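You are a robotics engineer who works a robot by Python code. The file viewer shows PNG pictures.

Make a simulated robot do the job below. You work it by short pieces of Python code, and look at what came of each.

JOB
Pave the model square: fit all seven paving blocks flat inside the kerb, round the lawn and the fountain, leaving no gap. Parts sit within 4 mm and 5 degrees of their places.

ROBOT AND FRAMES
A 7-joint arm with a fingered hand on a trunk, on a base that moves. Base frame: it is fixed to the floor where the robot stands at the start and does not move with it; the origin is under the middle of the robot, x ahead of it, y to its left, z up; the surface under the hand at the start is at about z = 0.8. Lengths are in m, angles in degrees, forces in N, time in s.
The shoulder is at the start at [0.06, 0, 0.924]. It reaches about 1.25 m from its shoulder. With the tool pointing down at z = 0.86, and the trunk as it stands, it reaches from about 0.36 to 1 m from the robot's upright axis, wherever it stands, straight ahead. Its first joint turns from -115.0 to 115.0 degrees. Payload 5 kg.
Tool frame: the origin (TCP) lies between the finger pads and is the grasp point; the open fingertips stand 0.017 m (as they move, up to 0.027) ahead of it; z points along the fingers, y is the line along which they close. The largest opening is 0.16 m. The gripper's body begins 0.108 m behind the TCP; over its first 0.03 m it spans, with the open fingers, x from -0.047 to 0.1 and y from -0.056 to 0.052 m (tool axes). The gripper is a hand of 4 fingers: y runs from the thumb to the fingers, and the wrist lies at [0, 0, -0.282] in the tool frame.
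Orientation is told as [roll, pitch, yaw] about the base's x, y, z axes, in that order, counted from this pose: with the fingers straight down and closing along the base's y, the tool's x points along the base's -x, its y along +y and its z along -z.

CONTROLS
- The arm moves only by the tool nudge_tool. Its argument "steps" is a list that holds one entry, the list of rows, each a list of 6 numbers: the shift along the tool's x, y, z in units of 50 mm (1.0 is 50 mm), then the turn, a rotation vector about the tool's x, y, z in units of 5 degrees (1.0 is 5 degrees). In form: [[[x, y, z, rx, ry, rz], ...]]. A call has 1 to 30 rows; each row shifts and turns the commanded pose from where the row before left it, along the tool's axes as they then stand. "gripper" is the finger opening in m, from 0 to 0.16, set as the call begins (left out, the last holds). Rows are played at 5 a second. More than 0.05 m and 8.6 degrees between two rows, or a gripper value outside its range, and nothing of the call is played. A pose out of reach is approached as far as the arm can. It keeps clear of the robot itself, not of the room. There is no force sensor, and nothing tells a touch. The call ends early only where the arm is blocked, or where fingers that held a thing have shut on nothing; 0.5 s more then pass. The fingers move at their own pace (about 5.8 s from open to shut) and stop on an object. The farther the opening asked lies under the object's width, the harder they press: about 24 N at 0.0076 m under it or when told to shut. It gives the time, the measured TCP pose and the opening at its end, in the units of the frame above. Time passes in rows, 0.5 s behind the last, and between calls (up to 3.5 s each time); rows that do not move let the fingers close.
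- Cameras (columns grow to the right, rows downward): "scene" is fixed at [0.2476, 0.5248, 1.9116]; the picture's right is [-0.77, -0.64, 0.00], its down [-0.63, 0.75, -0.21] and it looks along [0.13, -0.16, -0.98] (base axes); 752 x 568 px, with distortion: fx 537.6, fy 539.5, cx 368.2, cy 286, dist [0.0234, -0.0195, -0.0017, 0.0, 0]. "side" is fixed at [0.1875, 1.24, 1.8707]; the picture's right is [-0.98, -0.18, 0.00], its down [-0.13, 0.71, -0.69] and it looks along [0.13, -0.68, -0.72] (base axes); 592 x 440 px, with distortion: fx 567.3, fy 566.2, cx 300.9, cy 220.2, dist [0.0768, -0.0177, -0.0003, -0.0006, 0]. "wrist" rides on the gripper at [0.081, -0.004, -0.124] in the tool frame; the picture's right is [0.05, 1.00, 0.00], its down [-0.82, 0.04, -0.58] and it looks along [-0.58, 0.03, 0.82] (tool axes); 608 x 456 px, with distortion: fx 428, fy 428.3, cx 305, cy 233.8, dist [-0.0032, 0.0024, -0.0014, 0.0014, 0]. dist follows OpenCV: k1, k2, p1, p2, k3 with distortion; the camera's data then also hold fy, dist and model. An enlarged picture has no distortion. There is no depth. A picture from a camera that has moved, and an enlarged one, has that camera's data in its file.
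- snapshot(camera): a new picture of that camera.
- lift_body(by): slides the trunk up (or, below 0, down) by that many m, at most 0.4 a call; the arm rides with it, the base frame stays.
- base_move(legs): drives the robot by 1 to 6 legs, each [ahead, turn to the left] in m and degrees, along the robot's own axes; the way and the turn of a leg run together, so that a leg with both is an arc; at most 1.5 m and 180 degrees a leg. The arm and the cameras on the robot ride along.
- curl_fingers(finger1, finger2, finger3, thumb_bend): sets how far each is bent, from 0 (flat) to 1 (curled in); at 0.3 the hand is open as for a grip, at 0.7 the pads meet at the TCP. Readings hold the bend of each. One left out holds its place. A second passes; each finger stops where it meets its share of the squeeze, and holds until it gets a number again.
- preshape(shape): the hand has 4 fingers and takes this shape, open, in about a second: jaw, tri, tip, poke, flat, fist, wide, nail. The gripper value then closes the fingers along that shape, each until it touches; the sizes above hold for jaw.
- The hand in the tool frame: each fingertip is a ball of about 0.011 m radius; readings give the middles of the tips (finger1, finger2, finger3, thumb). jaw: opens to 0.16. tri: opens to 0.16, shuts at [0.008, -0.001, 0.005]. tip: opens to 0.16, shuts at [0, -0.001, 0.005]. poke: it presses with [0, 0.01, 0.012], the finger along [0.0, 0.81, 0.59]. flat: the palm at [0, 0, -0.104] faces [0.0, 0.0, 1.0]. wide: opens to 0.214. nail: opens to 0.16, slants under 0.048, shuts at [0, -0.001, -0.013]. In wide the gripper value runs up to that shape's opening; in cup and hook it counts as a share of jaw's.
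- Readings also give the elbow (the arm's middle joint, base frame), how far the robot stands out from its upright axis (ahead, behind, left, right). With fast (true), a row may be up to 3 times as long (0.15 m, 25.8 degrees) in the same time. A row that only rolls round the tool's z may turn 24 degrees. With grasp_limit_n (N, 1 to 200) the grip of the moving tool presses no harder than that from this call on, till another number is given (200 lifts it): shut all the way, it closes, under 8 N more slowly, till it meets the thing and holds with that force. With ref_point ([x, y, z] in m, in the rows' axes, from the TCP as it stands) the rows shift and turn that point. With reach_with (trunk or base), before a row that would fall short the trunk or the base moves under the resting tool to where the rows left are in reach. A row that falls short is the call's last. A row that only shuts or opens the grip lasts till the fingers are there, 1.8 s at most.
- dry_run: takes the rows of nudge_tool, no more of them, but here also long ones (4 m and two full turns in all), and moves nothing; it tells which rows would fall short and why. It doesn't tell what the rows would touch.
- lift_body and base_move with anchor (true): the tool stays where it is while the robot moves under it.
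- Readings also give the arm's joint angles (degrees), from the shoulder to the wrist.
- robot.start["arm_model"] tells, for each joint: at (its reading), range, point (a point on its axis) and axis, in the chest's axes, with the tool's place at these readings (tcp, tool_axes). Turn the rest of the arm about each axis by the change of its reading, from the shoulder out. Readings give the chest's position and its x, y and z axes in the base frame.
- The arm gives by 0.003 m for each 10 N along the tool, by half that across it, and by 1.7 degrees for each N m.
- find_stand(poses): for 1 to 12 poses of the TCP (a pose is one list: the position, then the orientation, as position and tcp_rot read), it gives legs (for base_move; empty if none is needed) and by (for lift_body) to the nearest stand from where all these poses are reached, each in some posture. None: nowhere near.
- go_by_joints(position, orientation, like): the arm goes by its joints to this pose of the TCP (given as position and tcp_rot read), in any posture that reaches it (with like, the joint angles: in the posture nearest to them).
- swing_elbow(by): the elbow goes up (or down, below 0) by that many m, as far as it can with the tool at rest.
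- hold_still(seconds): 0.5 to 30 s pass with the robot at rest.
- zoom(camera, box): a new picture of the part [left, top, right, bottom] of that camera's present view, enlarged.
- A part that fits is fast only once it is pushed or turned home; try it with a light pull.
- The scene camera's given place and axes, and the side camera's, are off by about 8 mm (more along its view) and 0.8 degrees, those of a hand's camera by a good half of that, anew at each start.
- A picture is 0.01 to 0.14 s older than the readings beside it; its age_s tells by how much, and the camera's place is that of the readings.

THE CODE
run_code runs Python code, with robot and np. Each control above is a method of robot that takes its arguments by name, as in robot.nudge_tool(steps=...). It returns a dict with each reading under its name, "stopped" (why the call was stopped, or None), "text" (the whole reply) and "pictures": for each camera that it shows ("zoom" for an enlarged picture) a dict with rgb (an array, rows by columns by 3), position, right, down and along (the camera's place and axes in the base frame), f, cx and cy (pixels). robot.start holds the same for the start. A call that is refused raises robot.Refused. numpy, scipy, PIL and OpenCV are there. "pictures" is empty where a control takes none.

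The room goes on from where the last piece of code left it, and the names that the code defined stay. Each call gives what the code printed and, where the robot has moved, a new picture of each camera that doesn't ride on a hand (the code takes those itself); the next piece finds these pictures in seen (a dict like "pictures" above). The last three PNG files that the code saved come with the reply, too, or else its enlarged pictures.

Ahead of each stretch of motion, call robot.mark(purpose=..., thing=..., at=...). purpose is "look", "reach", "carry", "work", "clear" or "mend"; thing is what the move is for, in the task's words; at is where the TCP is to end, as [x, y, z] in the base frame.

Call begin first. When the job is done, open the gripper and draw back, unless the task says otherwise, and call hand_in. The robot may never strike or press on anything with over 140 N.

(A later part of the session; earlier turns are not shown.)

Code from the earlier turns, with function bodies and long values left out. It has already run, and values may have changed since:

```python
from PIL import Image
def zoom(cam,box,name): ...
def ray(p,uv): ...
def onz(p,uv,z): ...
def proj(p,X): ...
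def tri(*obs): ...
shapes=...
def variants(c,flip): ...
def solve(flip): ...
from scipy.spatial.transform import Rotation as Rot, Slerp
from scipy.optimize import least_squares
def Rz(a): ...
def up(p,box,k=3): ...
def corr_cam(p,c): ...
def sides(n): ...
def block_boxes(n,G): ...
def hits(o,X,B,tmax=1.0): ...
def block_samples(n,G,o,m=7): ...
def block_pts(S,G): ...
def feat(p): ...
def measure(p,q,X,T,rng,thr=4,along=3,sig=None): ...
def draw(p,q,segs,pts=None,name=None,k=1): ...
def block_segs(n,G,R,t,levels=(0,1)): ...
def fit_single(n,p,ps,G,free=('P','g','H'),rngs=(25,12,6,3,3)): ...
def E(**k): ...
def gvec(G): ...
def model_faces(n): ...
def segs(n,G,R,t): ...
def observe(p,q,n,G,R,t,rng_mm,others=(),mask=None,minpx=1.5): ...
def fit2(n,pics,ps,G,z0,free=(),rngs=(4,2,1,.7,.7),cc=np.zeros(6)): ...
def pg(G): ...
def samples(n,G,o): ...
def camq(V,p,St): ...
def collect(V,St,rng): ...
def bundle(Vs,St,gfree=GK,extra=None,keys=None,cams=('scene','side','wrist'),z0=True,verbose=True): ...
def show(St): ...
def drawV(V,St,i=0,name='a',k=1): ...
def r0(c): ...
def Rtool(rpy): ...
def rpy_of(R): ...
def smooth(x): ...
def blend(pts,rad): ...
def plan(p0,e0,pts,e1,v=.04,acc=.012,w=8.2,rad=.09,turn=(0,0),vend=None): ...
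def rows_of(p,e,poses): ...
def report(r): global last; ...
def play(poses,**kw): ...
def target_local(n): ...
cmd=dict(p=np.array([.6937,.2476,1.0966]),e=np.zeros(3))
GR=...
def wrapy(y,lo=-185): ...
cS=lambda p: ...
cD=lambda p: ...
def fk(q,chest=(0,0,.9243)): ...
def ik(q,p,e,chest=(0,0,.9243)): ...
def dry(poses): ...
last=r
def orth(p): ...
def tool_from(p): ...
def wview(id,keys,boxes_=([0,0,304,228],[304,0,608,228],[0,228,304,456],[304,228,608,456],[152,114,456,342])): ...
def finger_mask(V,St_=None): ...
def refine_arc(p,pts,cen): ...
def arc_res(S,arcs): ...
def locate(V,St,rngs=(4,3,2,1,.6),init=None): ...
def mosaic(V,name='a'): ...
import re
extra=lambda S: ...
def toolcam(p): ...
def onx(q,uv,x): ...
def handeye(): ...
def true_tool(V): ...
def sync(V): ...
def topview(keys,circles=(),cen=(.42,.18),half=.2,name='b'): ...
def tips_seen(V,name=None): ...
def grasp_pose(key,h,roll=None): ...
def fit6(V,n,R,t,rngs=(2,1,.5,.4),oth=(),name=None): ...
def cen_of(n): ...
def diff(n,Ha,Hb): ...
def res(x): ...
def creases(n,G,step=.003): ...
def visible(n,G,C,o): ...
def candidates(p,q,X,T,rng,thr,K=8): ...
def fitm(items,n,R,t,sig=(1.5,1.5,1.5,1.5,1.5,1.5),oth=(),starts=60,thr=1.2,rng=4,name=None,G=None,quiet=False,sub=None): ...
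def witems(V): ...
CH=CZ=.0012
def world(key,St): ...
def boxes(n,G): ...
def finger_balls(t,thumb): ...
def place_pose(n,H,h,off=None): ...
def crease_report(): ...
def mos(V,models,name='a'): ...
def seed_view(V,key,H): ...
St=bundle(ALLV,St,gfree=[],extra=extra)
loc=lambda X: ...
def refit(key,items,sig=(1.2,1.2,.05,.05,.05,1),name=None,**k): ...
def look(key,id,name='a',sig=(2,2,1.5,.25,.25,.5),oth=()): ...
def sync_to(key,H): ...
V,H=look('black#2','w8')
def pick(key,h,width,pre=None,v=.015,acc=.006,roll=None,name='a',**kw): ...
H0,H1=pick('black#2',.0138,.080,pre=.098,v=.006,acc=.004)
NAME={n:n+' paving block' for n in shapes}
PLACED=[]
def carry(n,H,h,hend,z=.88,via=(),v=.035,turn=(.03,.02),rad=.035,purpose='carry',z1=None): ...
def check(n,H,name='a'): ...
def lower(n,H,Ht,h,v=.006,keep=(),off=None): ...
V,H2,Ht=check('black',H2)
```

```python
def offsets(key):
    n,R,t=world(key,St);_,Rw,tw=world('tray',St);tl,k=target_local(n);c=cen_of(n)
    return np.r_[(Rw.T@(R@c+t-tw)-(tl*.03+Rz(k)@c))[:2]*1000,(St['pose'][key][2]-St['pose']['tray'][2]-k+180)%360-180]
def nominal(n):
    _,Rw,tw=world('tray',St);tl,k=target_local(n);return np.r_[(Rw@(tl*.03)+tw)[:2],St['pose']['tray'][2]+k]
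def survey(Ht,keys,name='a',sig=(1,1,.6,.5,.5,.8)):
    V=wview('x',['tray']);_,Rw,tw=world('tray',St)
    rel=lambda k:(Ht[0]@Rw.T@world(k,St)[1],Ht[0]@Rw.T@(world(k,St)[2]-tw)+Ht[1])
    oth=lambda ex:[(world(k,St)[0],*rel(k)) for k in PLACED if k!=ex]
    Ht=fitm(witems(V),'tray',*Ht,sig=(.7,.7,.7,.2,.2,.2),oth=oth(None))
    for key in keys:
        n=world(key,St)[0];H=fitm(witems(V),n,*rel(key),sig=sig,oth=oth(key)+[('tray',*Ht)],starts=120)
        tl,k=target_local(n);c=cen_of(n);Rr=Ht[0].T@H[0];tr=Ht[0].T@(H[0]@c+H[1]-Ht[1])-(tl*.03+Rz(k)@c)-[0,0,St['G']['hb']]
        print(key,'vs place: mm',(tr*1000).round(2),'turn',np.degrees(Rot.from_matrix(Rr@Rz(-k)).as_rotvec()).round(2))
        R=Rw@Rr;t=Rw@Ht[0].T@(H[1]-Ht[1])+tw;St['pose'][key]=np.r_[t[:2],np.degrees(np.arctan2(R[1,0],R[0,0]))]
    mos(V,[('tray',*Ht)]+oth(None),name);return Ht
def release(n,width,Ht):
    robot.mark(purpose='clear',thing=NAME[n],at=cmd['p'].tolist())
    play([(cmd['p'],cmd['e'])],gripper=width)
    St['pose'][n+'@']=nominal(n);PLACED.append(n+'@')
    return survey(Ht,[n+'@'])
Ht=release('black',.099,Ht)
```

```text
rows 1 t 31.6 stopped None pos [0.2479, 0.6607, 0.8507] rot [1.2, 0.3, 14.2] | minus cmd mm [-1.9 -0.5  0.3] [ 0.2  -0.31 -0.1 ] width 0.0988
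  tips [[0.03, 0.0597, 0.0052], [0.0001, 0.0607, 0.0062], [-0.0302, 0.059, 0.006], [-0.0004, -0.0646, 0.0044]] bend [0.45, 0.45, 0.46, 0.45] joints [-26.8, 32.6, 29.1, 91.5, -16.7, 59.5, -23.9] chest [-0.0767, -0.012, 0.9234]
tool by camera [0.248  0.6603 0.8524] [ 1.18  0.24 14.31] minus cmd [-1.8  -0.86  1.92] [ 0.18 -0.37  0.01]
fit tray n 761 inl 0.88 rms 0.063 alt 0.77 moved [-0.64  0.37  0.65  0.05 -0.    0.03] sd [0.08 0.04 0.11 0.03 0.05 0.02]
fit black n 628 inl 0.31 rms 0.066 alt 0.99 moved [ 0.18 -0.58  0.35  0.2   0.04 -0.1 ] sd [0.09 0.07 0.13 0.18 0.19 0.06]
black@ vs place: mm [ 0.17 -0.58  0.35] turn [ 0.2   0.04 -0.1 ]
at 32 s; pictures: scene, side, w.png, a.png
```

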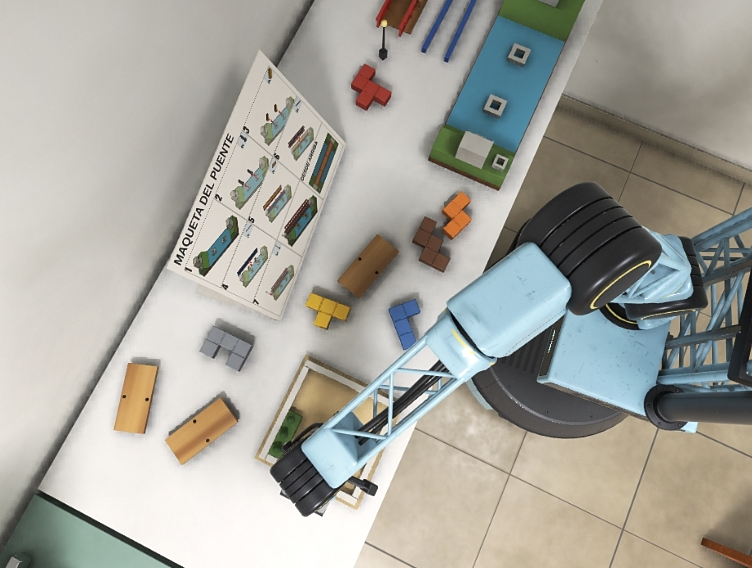

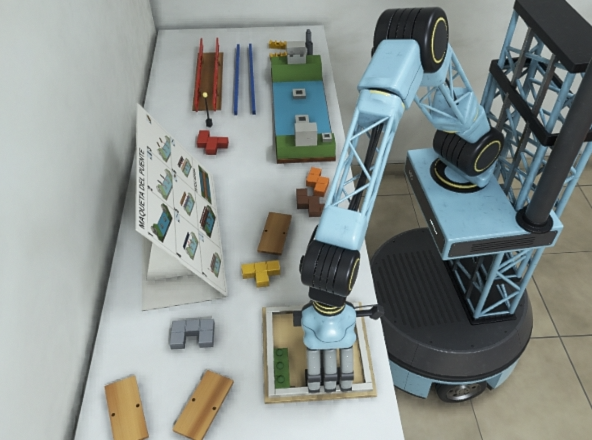

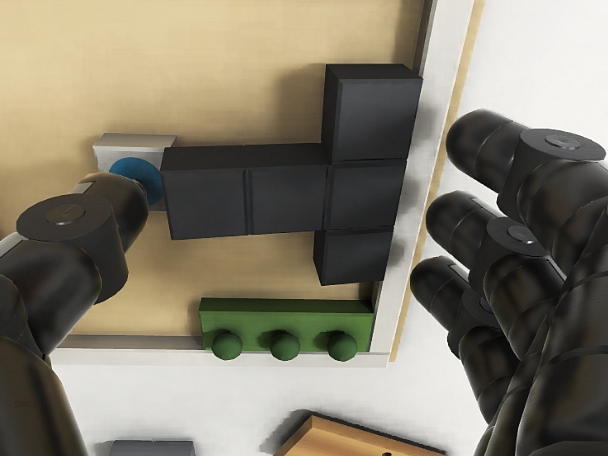

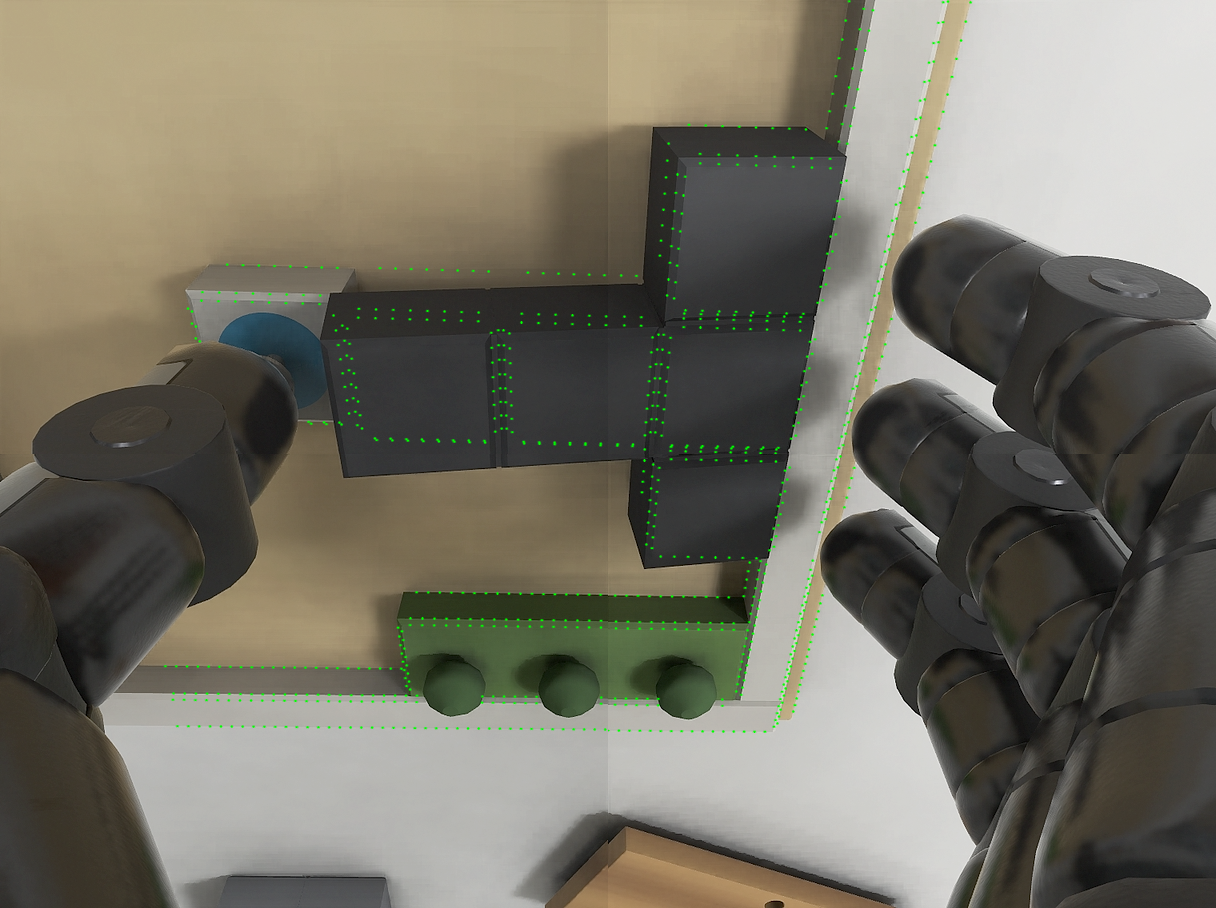

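```python
V=wview('x',['tray'])
def pnp(n,V,pts,H):
    q=toolcam(V['full'])
    def res(x):
        R=H[0]@Rot.from_rotvec(x[3:]).as_matrix();t=H[1]+x[:3];o=[]
        for uv,r,c,sx,sy,l in pts:
            o+=list(proj(q,R@np.array([c*.03+sx*.0145,-r*.03+sy*.0145,l*.0196])+t)[0]-np.array(uv))
        return np.array(o)
    r=least_squares(res,np.zeros(6),x_scale=.01);print(r.fun.round(1));return H[0]@Rot.from_rotvec(r.x[3:]).as_matrix(),H[1]+r.x[:3]
Hb=pnp('black',V,[((164.5,147),0,1,1,1,0),((160.5,169),0,1,1,1,1),((172,239.5),0,1,-1,1,1),((326,64),2,2,1,1,0),((402.5,64.5),2,2,1,-1,0),((423,78.5),2,2,1,-1,1),((322,285),2,0,-1,1,1),((384,280),2,0,-1,-1,1)],H2)
Hb=fitm(witems(V),'black',*Hb,sig=(.5,.5,.7,.5,.5,.4),oth=[('tray',*Ht)])
def vs(n,Hb,Ht):
    tl,k=target_local(n);c=cen_of(n);Rr=Ht[0].T@Hb[0];tr=Ht[0].T@(Hb[0]@c+Hb[1]-Ht[1])-(tl*.03+Rz(k)@c)-[0,0,St['G']['hb']]
    print(n,'vs place: mm',(tr*1000).round(2),'turn',np.degrees(Rot.from_matrix(Rr@Rz(-k)).as_rotvec()).round(2))
vs('black',Hb,Ht)
for r,c,sx,sy in[(0,1,-1,1),(0,1,1,1),(2,0,-1,-1),(2,2,1,-1)]:
    print([((Ht[0].T@(Hb[0]@np.array([c*.03+sx*.0145,-r*.03+sy*.0145,l*.0196])+Hb[1]-Ht[1])-[0,0,.008])*1000).round(2) for l in(0,1)])
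mos(V,[('tray',*Ht),('black',*Hb)]);zoom('wrist',[110,120,230,210],'b');zoom('wrist',[350,40,470,130],'c');
```

```text
tool by camera [0.248  0.6603 0.8524] [ 1.18  0.24 14.31] minus cmd [-1.8  -0.86  1.92] [ 0.18 -0.37  0.01]
[ 1.1 -0.2  0.1  0.9 -0.1 -0.2  0.2 -0.3 -0.4 -0.6  0.1 -0.3 -0.8  0.6 -0.4  0.2]
fit black n 616 inl 0.81 rms 0.028 alt 0.6 moved [ 0.3   0.28  0.58 -0.21 -0.52  0.2 ] sd [0.04 0.02 0.05 0.07 0.07 0.04]
black vs place: mm [0.89 2.95 5.94] turn [ 8.69 -0.07 -0.07]
[array([ 1.45,  1.82, 15.66]), array([ 1.42, -1.14, 35.04])]
[array([30.45,  1.79, 15.69]), array([30.42, -1.17, 35.07])]
[array([-28.65, -86.12,   2.19]), array([-28.67, -89.08,  21.56])]
[array([ 60.35, -86.23,   2.29]), array([ 60.33, -89.19,  21.66])]
at 32 s; pictures: a.png, b.png, c.png
```

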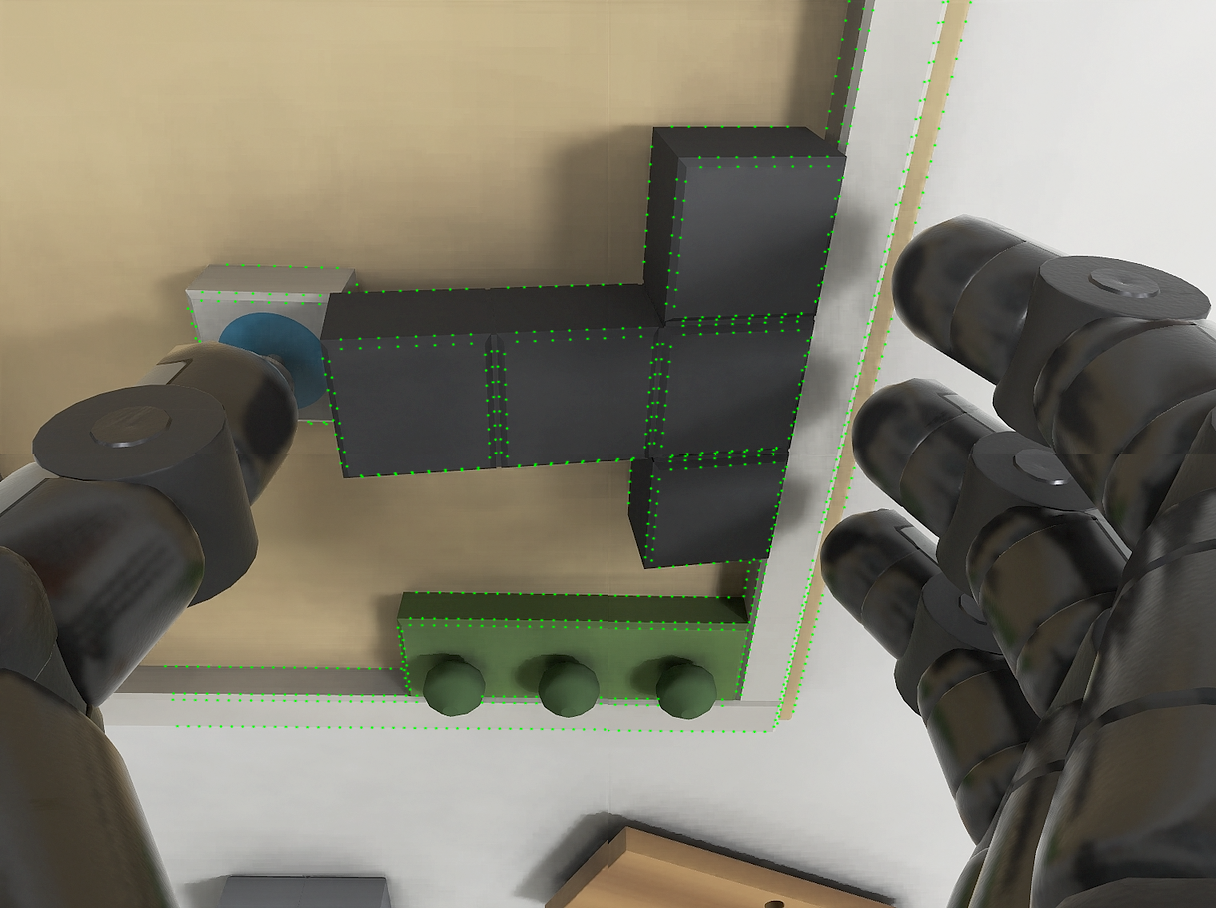

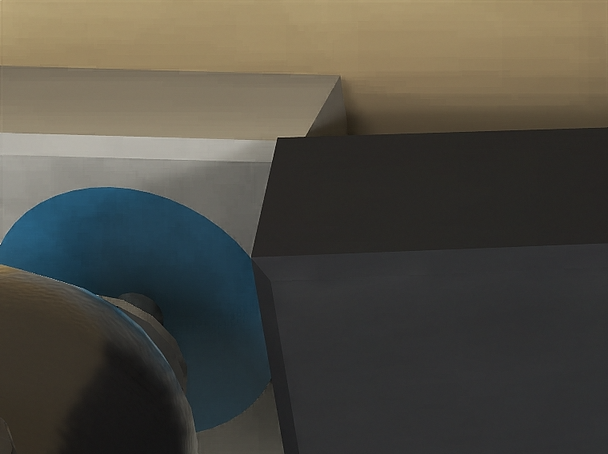

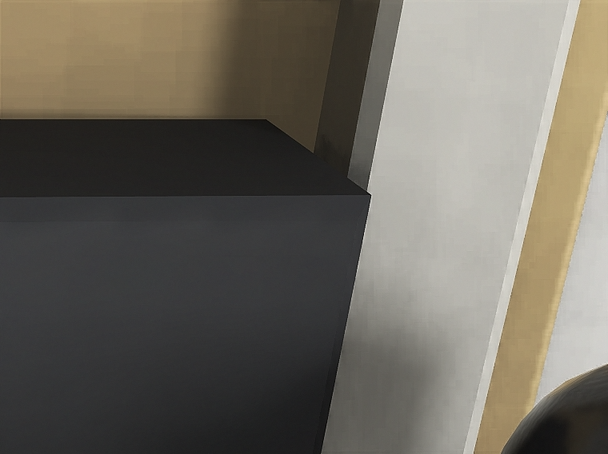

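```python
Vt=dict(V);Vt['pics']=[zoom('wrist',[60,150,220,270],None)]
Vt['tips']=V['tips'].copy();Vt['tips'][:3,1]=.2
ts=tips_seen(Vt,'a');print(ts,V['tips'][3])
for c in(ts[0][1]/1000,V['tips'][3]):
    print('thumb in tray',(Ht[0].T@(c-Ht[1])*1000).round(1),'in block',(Hb[0].T@(c-Hb[1])*1000).round(1))
```

```text
[(3, array([  0. , -63.7,   3.4]), 10)] [-0.0004 -0.0646  0.0044]
thumb in tray [16.4 16.5 45.8] in block [30.5 32.3 19.6]
thumb in tray [16.  17.4 44.8] in block [30.1 33.1 18.5]
at 32 s; pictures: a.png
```

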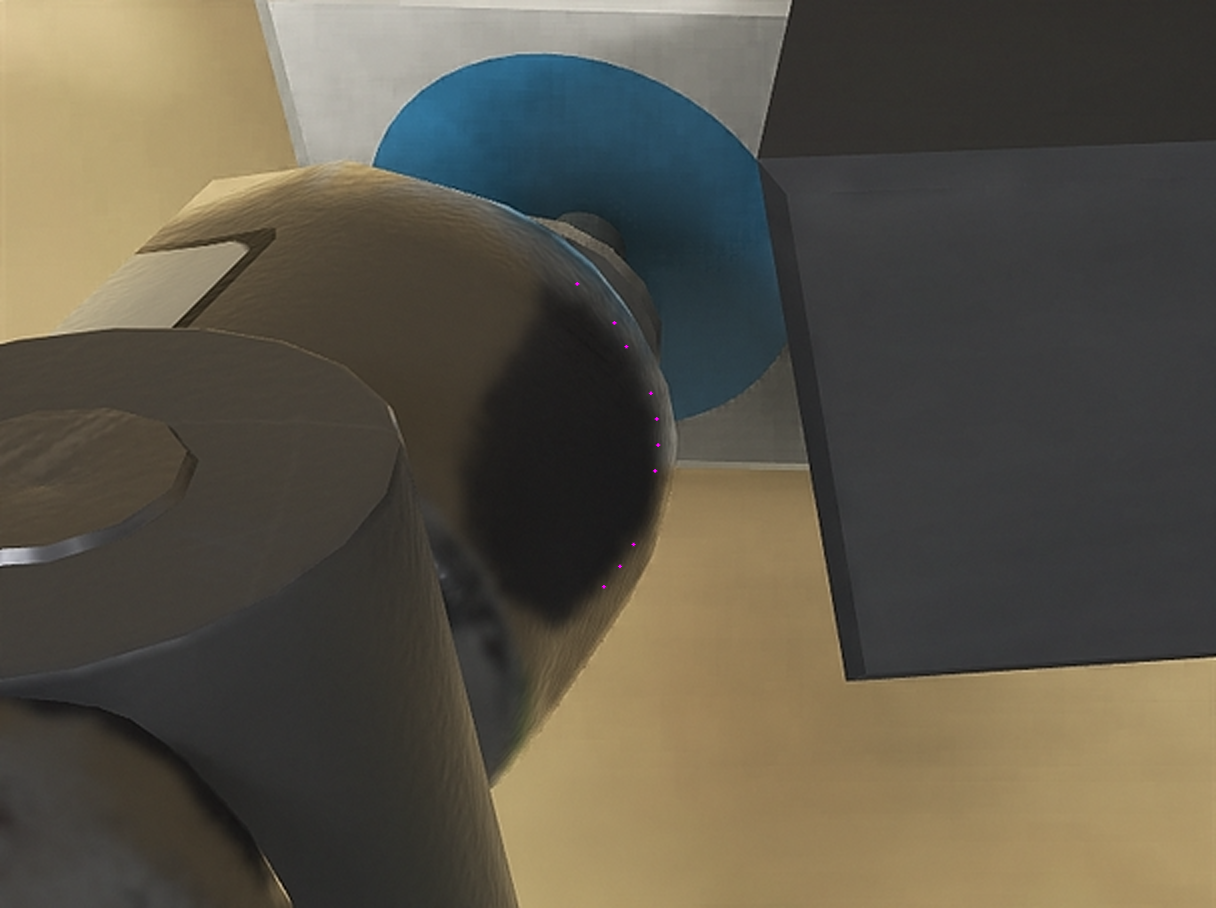

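```python
_,Rw,tw=world('tray',St)
tgt=cmd['p']+Rw@[-.0007,-.0091,-.0008]
robot.mark(purpose='mend',thing=NAME['black'],at=tgt.tolist())
play(plan(cmd['p'],cmd['e'],[tgt],cmd['e'],v=.004,acc=.003))
Rt=Rtool(cmd['e']);Ht=(Ht[0],Ht[1]-Rt.T@(Rw@[-.0007,-.0091,-.0008]))
St['pose']['black@']=nominal('black')
Ht=survey(Ht,['black@'],sig=(1,1,1.2,.5,.5,.8))
```

```text
rows 4 t 32.6 stopped None pos [0.2465, 0.6689, 0.8519] rot [1.1, 0.3, 14.2] | minus cmd mm [-1.6 -1.3  2.3] [ 0.1  -0.31 -0.1 ] width 0.0991
  tips [[0.03, 0.0597, 0.0052], [0.0001, 0.0607, 0.0062], [-0.0302, 0.059, 0.006], [-0.0004, -0.0646, 0.0044]] bend [0.45, 0.45, 0.46, 0.45] joints [-26.5, 33.7, 30.6, 90.2, -18.1, 60.3, -22.5] chest [-0.0768, -0.012, 0.9234]
tool by camera [0.2462 0.6697 0.8522] [ 1.14  0.14 14.28] minus cmd [-1.9  -0.52  2.56] [ 0.14 -0.47 -0.02]
fit tray n 775 inl 0.9 rms 0.066 alt 0.79 moved [-1.   -0.12 -0.9  -0.05 -0.05 -0.01] sd [0.06 0.03 0.08 0.03 0.05 0.02]
fit black n 574 inl 0.82 rms 0.033 alt 0.72 moved [ 0.76  0.22  1.36  0.22 -0.08  0.44] sd [0.05 0.02 0.06 0.07 0.07 0.03]
black@ vs place: mm [0.76 0.22 1.36] turn [ 0.22 -0.08  0.44]
at 33 s; pictures: scene, side, w.png, a.png
```

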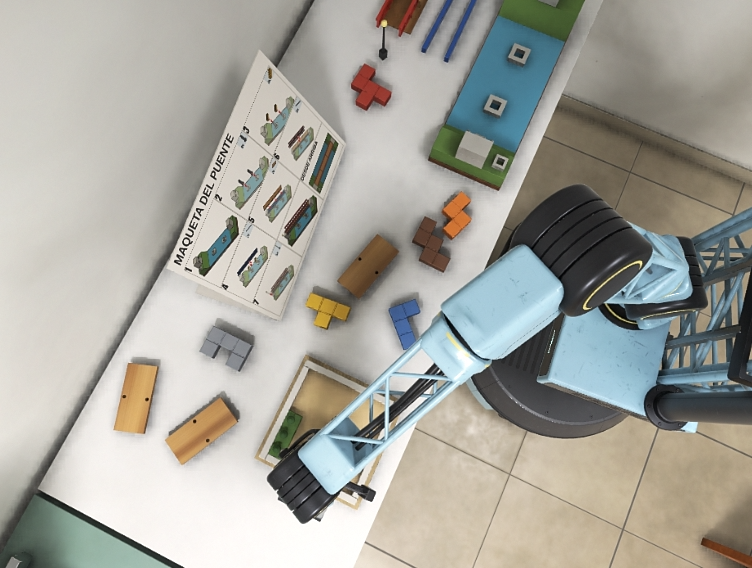

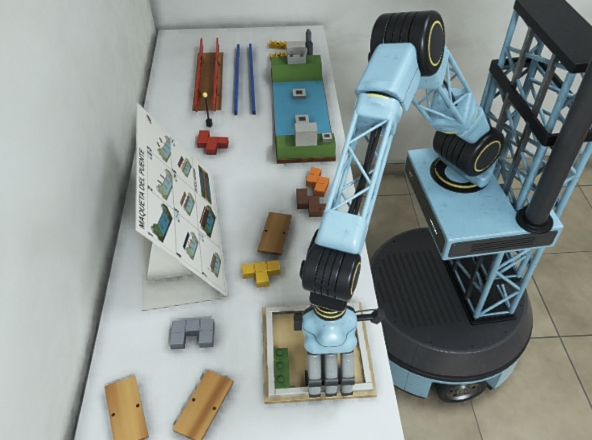

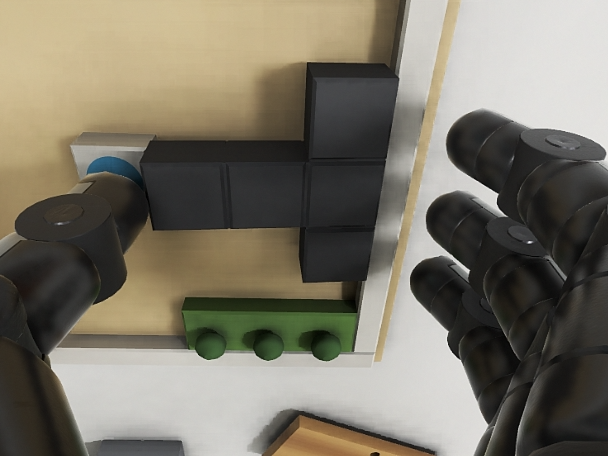

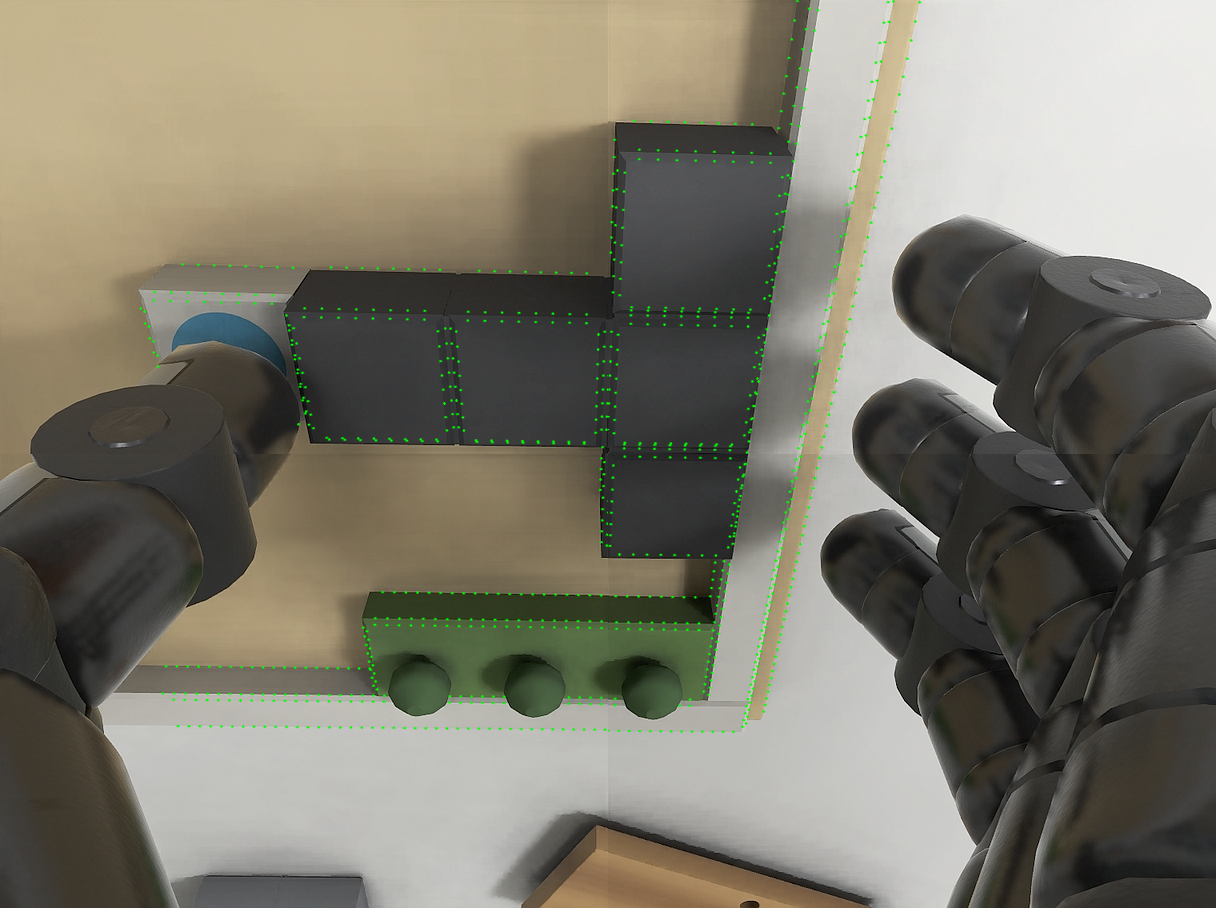

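```python
V=wview('x',['tray'])
def world(key,St):
    n=re.split('[@#]',key)[0];ps=St['pose'][key]
    return n,Rz(ps[2]),np.array([ps[0],ps[1],St['z0']+(St['G']['hb'] if '@' in key else -CZ if n=='tray' else 0)])
_,Rw,tw=world('tray',St);relT=lambda k,Ht:(world(k,St)[0],Ht[0]@Rw.T@world(k,St)[1],Ht[0]@Rw.T@(world(k,St)[2]-tw)+Ht[1])
for hf in(.0126,.013,.0132,.0136):
    g=dict(St['G']);g['hf']=hf;print(hf,end=' ');fitm(witems(V),'tray',*Ht,sig=(.4,.4,.4,.2,.2,.2),oth=[relT('black@',Ht)],G=g,starts=10)
St['G']['hf']=.013;Ht=fitm(witems(V),'tray',*Ht,sig=(.4,.4,.4,.2,.2,.2),oth=[relT('black@',Ht)]);crease_report()
def grasp_pose(key,h,roll=None):
    n,R,t=world(key,St);(r,c),dy,wd,sh=GR[n]
    e=np.array([np.degrees(.0018/(wd*.03+.021)) if roll is None else roll,0,wrapy(St['pose'][key][2]+dy)])
    return R@np.array([c,-r,0])*.03+t+[0,0,h]-Rtool(e)@[0,-.001,.005],e
def reach(key,h,opening,z=.885,up_=.035,via=(),roll=None,z1=None,turn=(.02,.003),rad=.035,**kw):
    gp,ge=grasp_pose(key,h,roll);hov=gp+[0,0,up_]
    ps=plan(cmd['p'],cmd['e'],[np.r_[cmd['p'][:2],z],*via,np.r_[hov[:2],z1 or z],hov],ge,rad=rad,turn=turn)
    t=robot.dry_run(steps=[rows_of(cmd['p'],cmd['e'],(ps+[(gp,ge)])[-30:])])['text'];assert t.startswith('every row'),t
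    robot.mark(purpose='reach',thing=NAME[world(key,St)[0]],at=gp.tolist())
    play(ps,gripper=opening,**kw)
sync_to('tray',Ht)
GR['orange']=((1,.5),-90+4,2,'jaw')
s8=zoom('scene',[380,185,504,279],None);refit('orange',[(s8,cS(s8),None)])
reach('orange',.015,.071,z=.89,grasp_limit_n=20)
V,H=look('orange','x')
```

```text
tool by camera [0.2463 0.6695 0.8522] [ 1.13  0.15 14.26] minus cmd [-1.8  -0.67  2.55] [ 0.13 -0.47 -0.04]
0.0126 fit tray n 793 inl 0.93 rms 0.065 alt 0 moved [-0.05 -0.   -0.   -0.   -0.03  0.01] sd [0.05 0.02 0.06 0.03 0.03 0.01]
0.013 fit tray n 793 inl 0.92 rms 0.064 alt 0 moved [-0.08 -0.05 -0.16  0.    0.08 -0.03] sd [0.05 0.02 0.06 0.03 0.03 0.01]
0.0132 fit tray n 795 inl 0.92 rms 0.066 alt 0 moved [-0.07 -0.07 -0.22  0.    0.12 -0.04] sd [0.06 0.02 0.08 0.03 0.04 0.02]
0.0136 fit tray n 792 inl 0.9 rms 0.065 alt 0 moved [-0.04 -0.02 -0.05 -0.    0.02 -0.01] sd [0.07 0.03 0.09 0.03 0.05 0.02]
fit tray n 793 inl 0.93 rms 0.064 alt 0.56 moved [-0.08 -0.05 -0.16  0.    0.08 -0.03] sd [0.05 0.02 0.06 0.03 0.03 0.01]
((-1, 0), -1.7, 23.4) 1 out mm [0. 0. 0.] dz gain 0.64
((-1, 0), -0.5, 22.2) 1 out mm [-0.34 -0.34 -0.34] dz gain 0.64
((-1, 0), 102.9, 20.0) 52 out mm [-0.08 -0.04  0.  ] dz gain 1.3
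((0, -1), 102.9, 20.0) 100 out mm [-0.02 -0.    0.02] dz gain 0.31
((0, -1), 104.1, 18.8) 102 out mm [0.01 0.02 0.03] dz gain 0.32
((0, -1), 112.2, 8.0) 106 out mm [-0.1  -0.05 -0.03] dz gain 0.35
((0, 1), -91.7, 20.0) 56 out mm [-0.04 -0.03 -0.02] dz gain -0.24
((0, 1), -90.5, 9.2) 17 out mm [-0.    0.05  0.06] dz gain -0.22
((0, 1), -90.5, 18.8) 39 out mm [-0.05 -0.02 -0.  ] dz gain -0.23
((0, 1), -1.7, 20.0) 14 out mm [0.01 0.02 0.05] dz gain 0.34
((0, 1), -0.5, 18.8) 14 out mm [0.   0.02 0.03] dz gain 0.34
((0, 1), 28.3, 23.4) 4 out mm [-0.04 -0.03 -0.02] dz gain 0.54
((0, 1), 29.5, 22.2) 5 out mm [-0.02 -0.02  0.01] dz gain 0.55
((1, 0), -91.7, 20.0) 33 out mm [-0.08 -0.04 -0.  ] dz gain -1.23
((1, 0), -90.5, 9.2) 26 out mm [0.21 0.24 0.27] dz gain -1.14
((1, 0), -90.5, 18.8) 33 out mm [-0.37 -0.05 -0.01] dz gain -1.21
((1, 0), -61.7, 20.0) 55 out mm [-0.17 -0.12 -0.05] dz gain -1.03
((1, 0), -60.5, 9.2) 56 out mm [0.07 0.13 0.17] dz gain -0.96
((1, 0), -60.5, 18.8) 55 out mm [-0.14 -0.1  -0.04] dz gain -1.02
((1, 0), 28.3, 23.4) 8 out mm [-0.07 -0.02  0.01] dz gain -0.46
((1, 0), 29.5, 9.2) 8 out mm [-0.05 -0.03  0.03] dz gain -0.42
((1, 0), 29.5, 22.2) 8 out mm [0.02 0.04 0.04] dz gain -0.45
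seen tool [0.2463 0.669  0.851 ] [ 1.21  0.34 14.36] minus cmd [-1.84 -1.15  1.37] [ 0.21 -0.28  0.06]
fit orange n 295 inl 0.84 rms 0.037 alt 0.68 moved [-0.01  0.02 -0.   -0.01  0.    0.01] sd [0.03 0.04 0.05 0.05 0.05 0.05]
orange [  0.3727   0.0774 174.6733]
rows 19 t 36.9 stopped None pos [0.3585, 0.1082, 0.8579] rot [1.3, 0.2, 88.6] | minus cmd mm [-1.1 -0.5  1.5] [ 0.03  0.2  -0.07] width 0.0715
  tips [[0.0302, 0.0461, 0.006], [-0.0001, 0.0469, 0.0067], [-0.0303, 0.0459, 0.0057], [0.001, -0.0481, 0.0037]] bend [0.52, 0.52, 0.52, 0.52] joints [26.3, -1.3, 20.7, 134.4, 0.9, 48.0, -164.7] chest [-0.0766, -0.0122, 0.9234]
tool by camera [0.3598 0.1084 0.8586] [ 1.25  0.08 88.56] minus cmd [ 0.2  -0.34  2.22] [-0.02  0.08 -0.12]
fit orange n 477 inl 0.81 rms 0.03 alt 0.73 moved [-0.24 -1.45 -1.98 -0.1   0.08  0.05] sd [0.04 0.06 0.1  0.09 0.11 0.04]
at 37 s; pictures: scene, side, w.png, a.png
```

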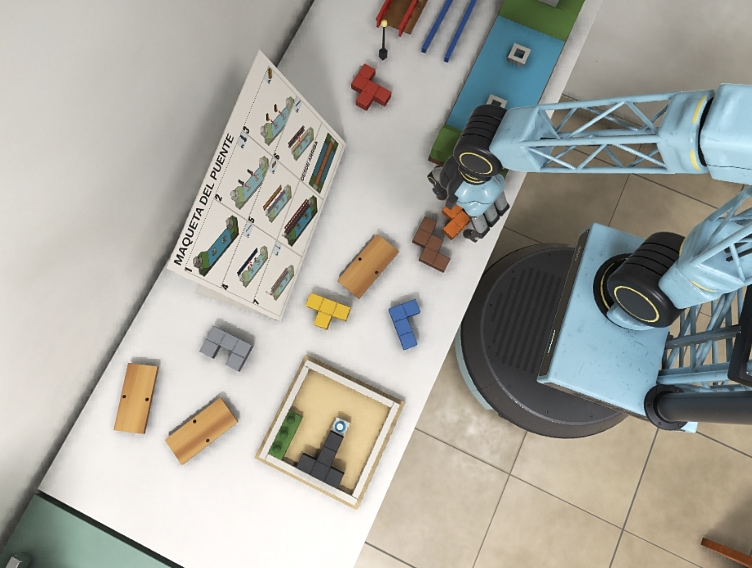

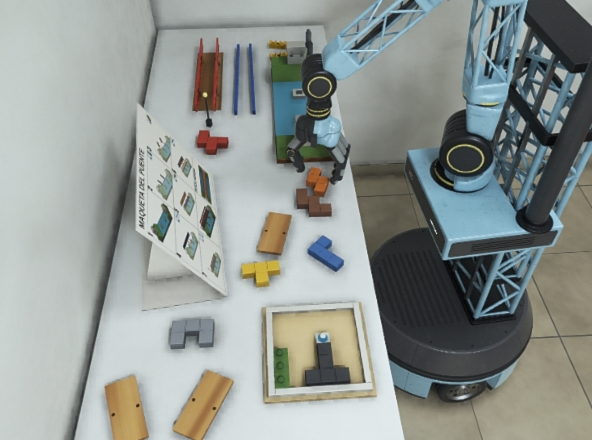

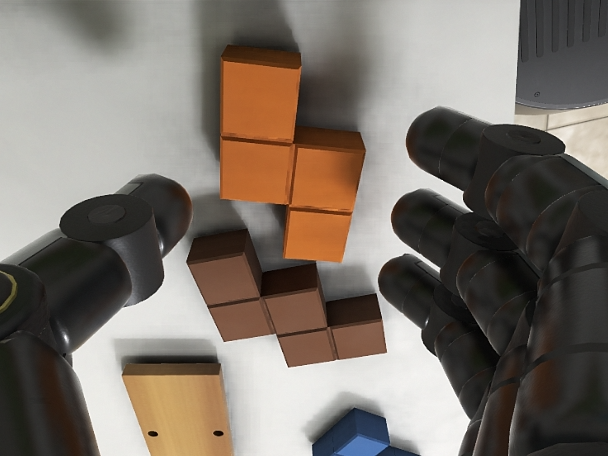

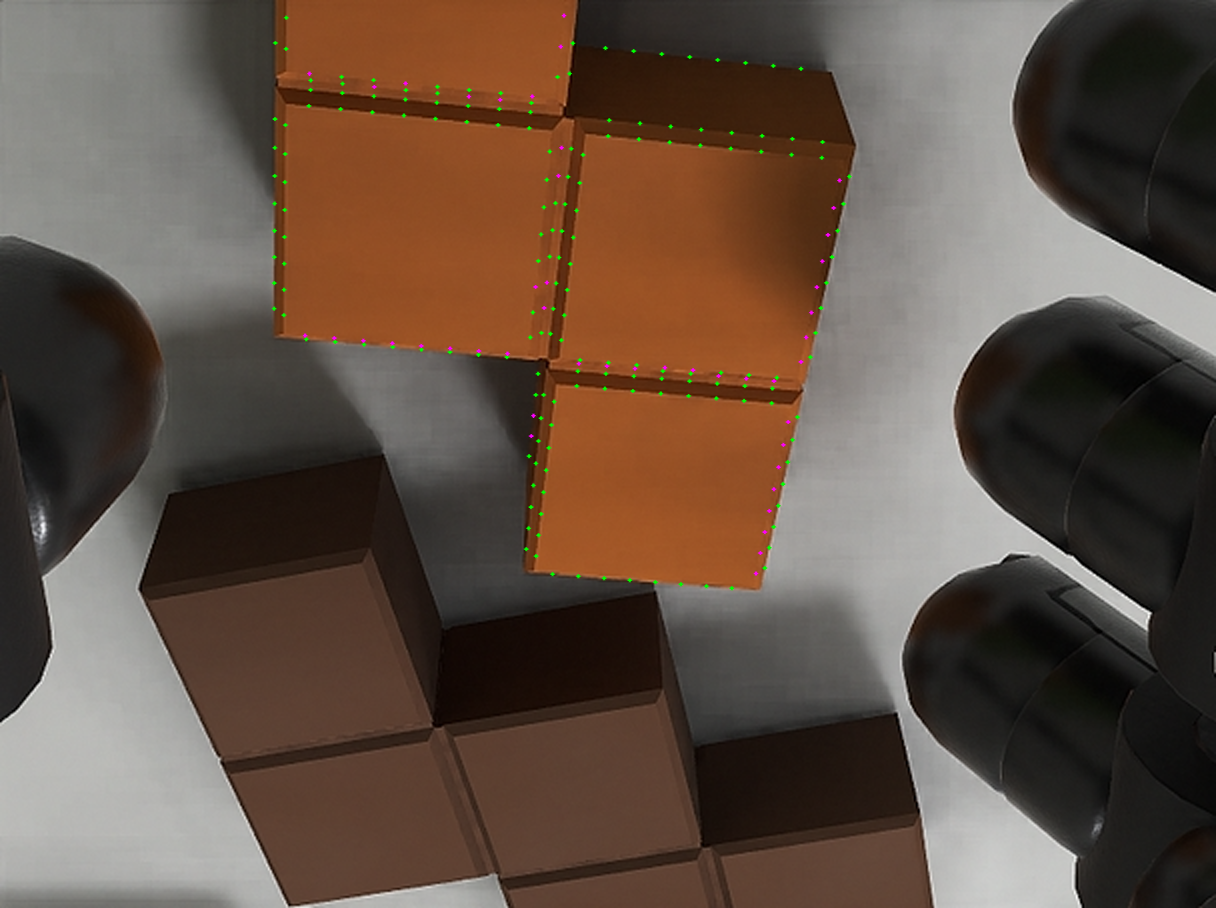

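```python
def overhead(name='c',side=False):
    pics=[zoom('scene',b,None) for b in([250,348,374,442],[290,348,414,442],[250,420,374,514],[290,420,414,514],[245,350,415,512])]
    it=[(p,cS(p),None) for p in pics[:4]]
    if side: it+=[(p,cD(p),None) for p in[zoom('side',b,None) for b in([255,295,353,368],[285,295,383,368],[255,335,353,408],[285,335,383,408])]]
    n,R,t=world('tray',St);R2,t2=fitm(it,'tray',R,t,sig=(.7,.7,.05,.02,.02,.3),oth=[world(k,St) for k in PLACED],starts=30)
    for k in PLACED:
        n,R,t=world(k,St);Hb=fitm(it,n,R,t,sig=(.7,.7,.5,.5,.5,.6) if side else(.7,.7,.05,.05,.05,.6),oth=[world(j,St) for j in PLACED+['tray'] if j!=k])
        St['pose'][k]=np.r_[Hb[1][:2],np.degrees(np.arctan2(Hb[0][1,0],Hb[0][0,0]))];print('   ',k,offsets(k).round(2))
    Image.fromarray(pics[4]['rgb']).save(name+'.png')
overhead()
sync_to('orange',H)
H0,H1=pick('orange',.015,.0505)
```

```text
fit tray n 2836 inl 0.69 rms 0.066 alt 0.74 moved [-0.06 -0.03  0.01  0.01  0.01  0.01] sd [0.01 0.01 0.04 0.02 0.02 0.01]
fit black n 772 inl 0.8 rms 0.047 alt 0.73 moved [ 0.02  0.03  0.01 -0.01 -0.01 -0.01] sd [0.02 0.02 0.05 0.05 0.05 0.03]
    black@ [0.78 0.25 0.42]
seen tool [0.3593 0.1074 0.8584] [ 1.36  0.09 88.62] minus cmd [-0.29 -1.33  1.98] [ 0.08  0.09 -0.05]
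rows 5 t 38.2 stopped None pos [0.3597, 0.1088, 0.8201] rot [1.3, 0.3, 88.5] | minus cmd mm [ 0.1  0.1 -1.3] [ 0.03  0.3  -0.17] width 0.0715
  tips [[0.0302, 0.0461, 0.006], [-0.0001, 0.0469, 0.0067], [-0.0303, 0.0459, 0.0057], [0.001, -0.0481, 0.0037]] bend [0.52, 0.52, 0.52, 0.52] joints [25.6, 2.4, 20.8, 136.5, -1.0, 42.5, -162.5] chest [-0.0766, -0.0121, 0.9234]
tool by camera [0.3607 0.1097 0.8217] [ 1.3   0.15 88.56] minus cmd [1.09 1.   0.32] [ 0.03  0.15 -0.11]
fit orange n 463 inl 0.94 rms 0.025 alt 0.62 moved [ 0.28 -0.17 -0.61 -0.19  0.07  0.09] sd [0.03 0.05 0.06 0.07 0.09 0.03]
  shift in tool frame mm [-0.19  0.25  0.62] turn [ 0.09 -0.19 -0.09]
rows 1 t 39.5 stopped None pos [0.3596, 0.1088, 0.8201] rot [1.3, 0.3, 88.5] | minus cmd mm [-0.   0.1 -1.3] [ 0.03  0.3  -0.17] width 0.0517
  tips [[0.0302, 0.031, 0.0044], [-0.0005, 0.0389, 0.0074], [-0.0298, 0.0373, 0.0061], [-0.0007, -0.0386, 0.0035]] bend [0.6, 0.56, 0.57, 0.57] joints [25.6, 2.4, 20.8, 136.5, -1.0, 42.5, -162.5] chest [-0.0767, -0.0122, 0.9234]
tool by camera [0.3605 0.1097 0.8216] [ 1.28  0.14 88.57] minus cmd [0.91 1.03 0.24] [ 0.01  0.14 -0.1 ]
fit orange n 417 inl 0.95 rms 0.025 alt 0.62 moved [ 1.83  0.21  0.86 -0.    0.52 -0.71] sd [0.03 0.06 0.07 0.07 0.1  0.03]
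  shift in tool frame mm [ 0.09  1.86 -0.81] turn [0.52 0.01 0.71]
  tips in block frame [[42.2, 2.5, 16.5], [52.6, -27.4, 13.6], [53.3, -56.7, 14.8], [-24.7, -33.9, 15.0]]
at 40 s; pictures: scene, side, c.png, w.png, a.png
```

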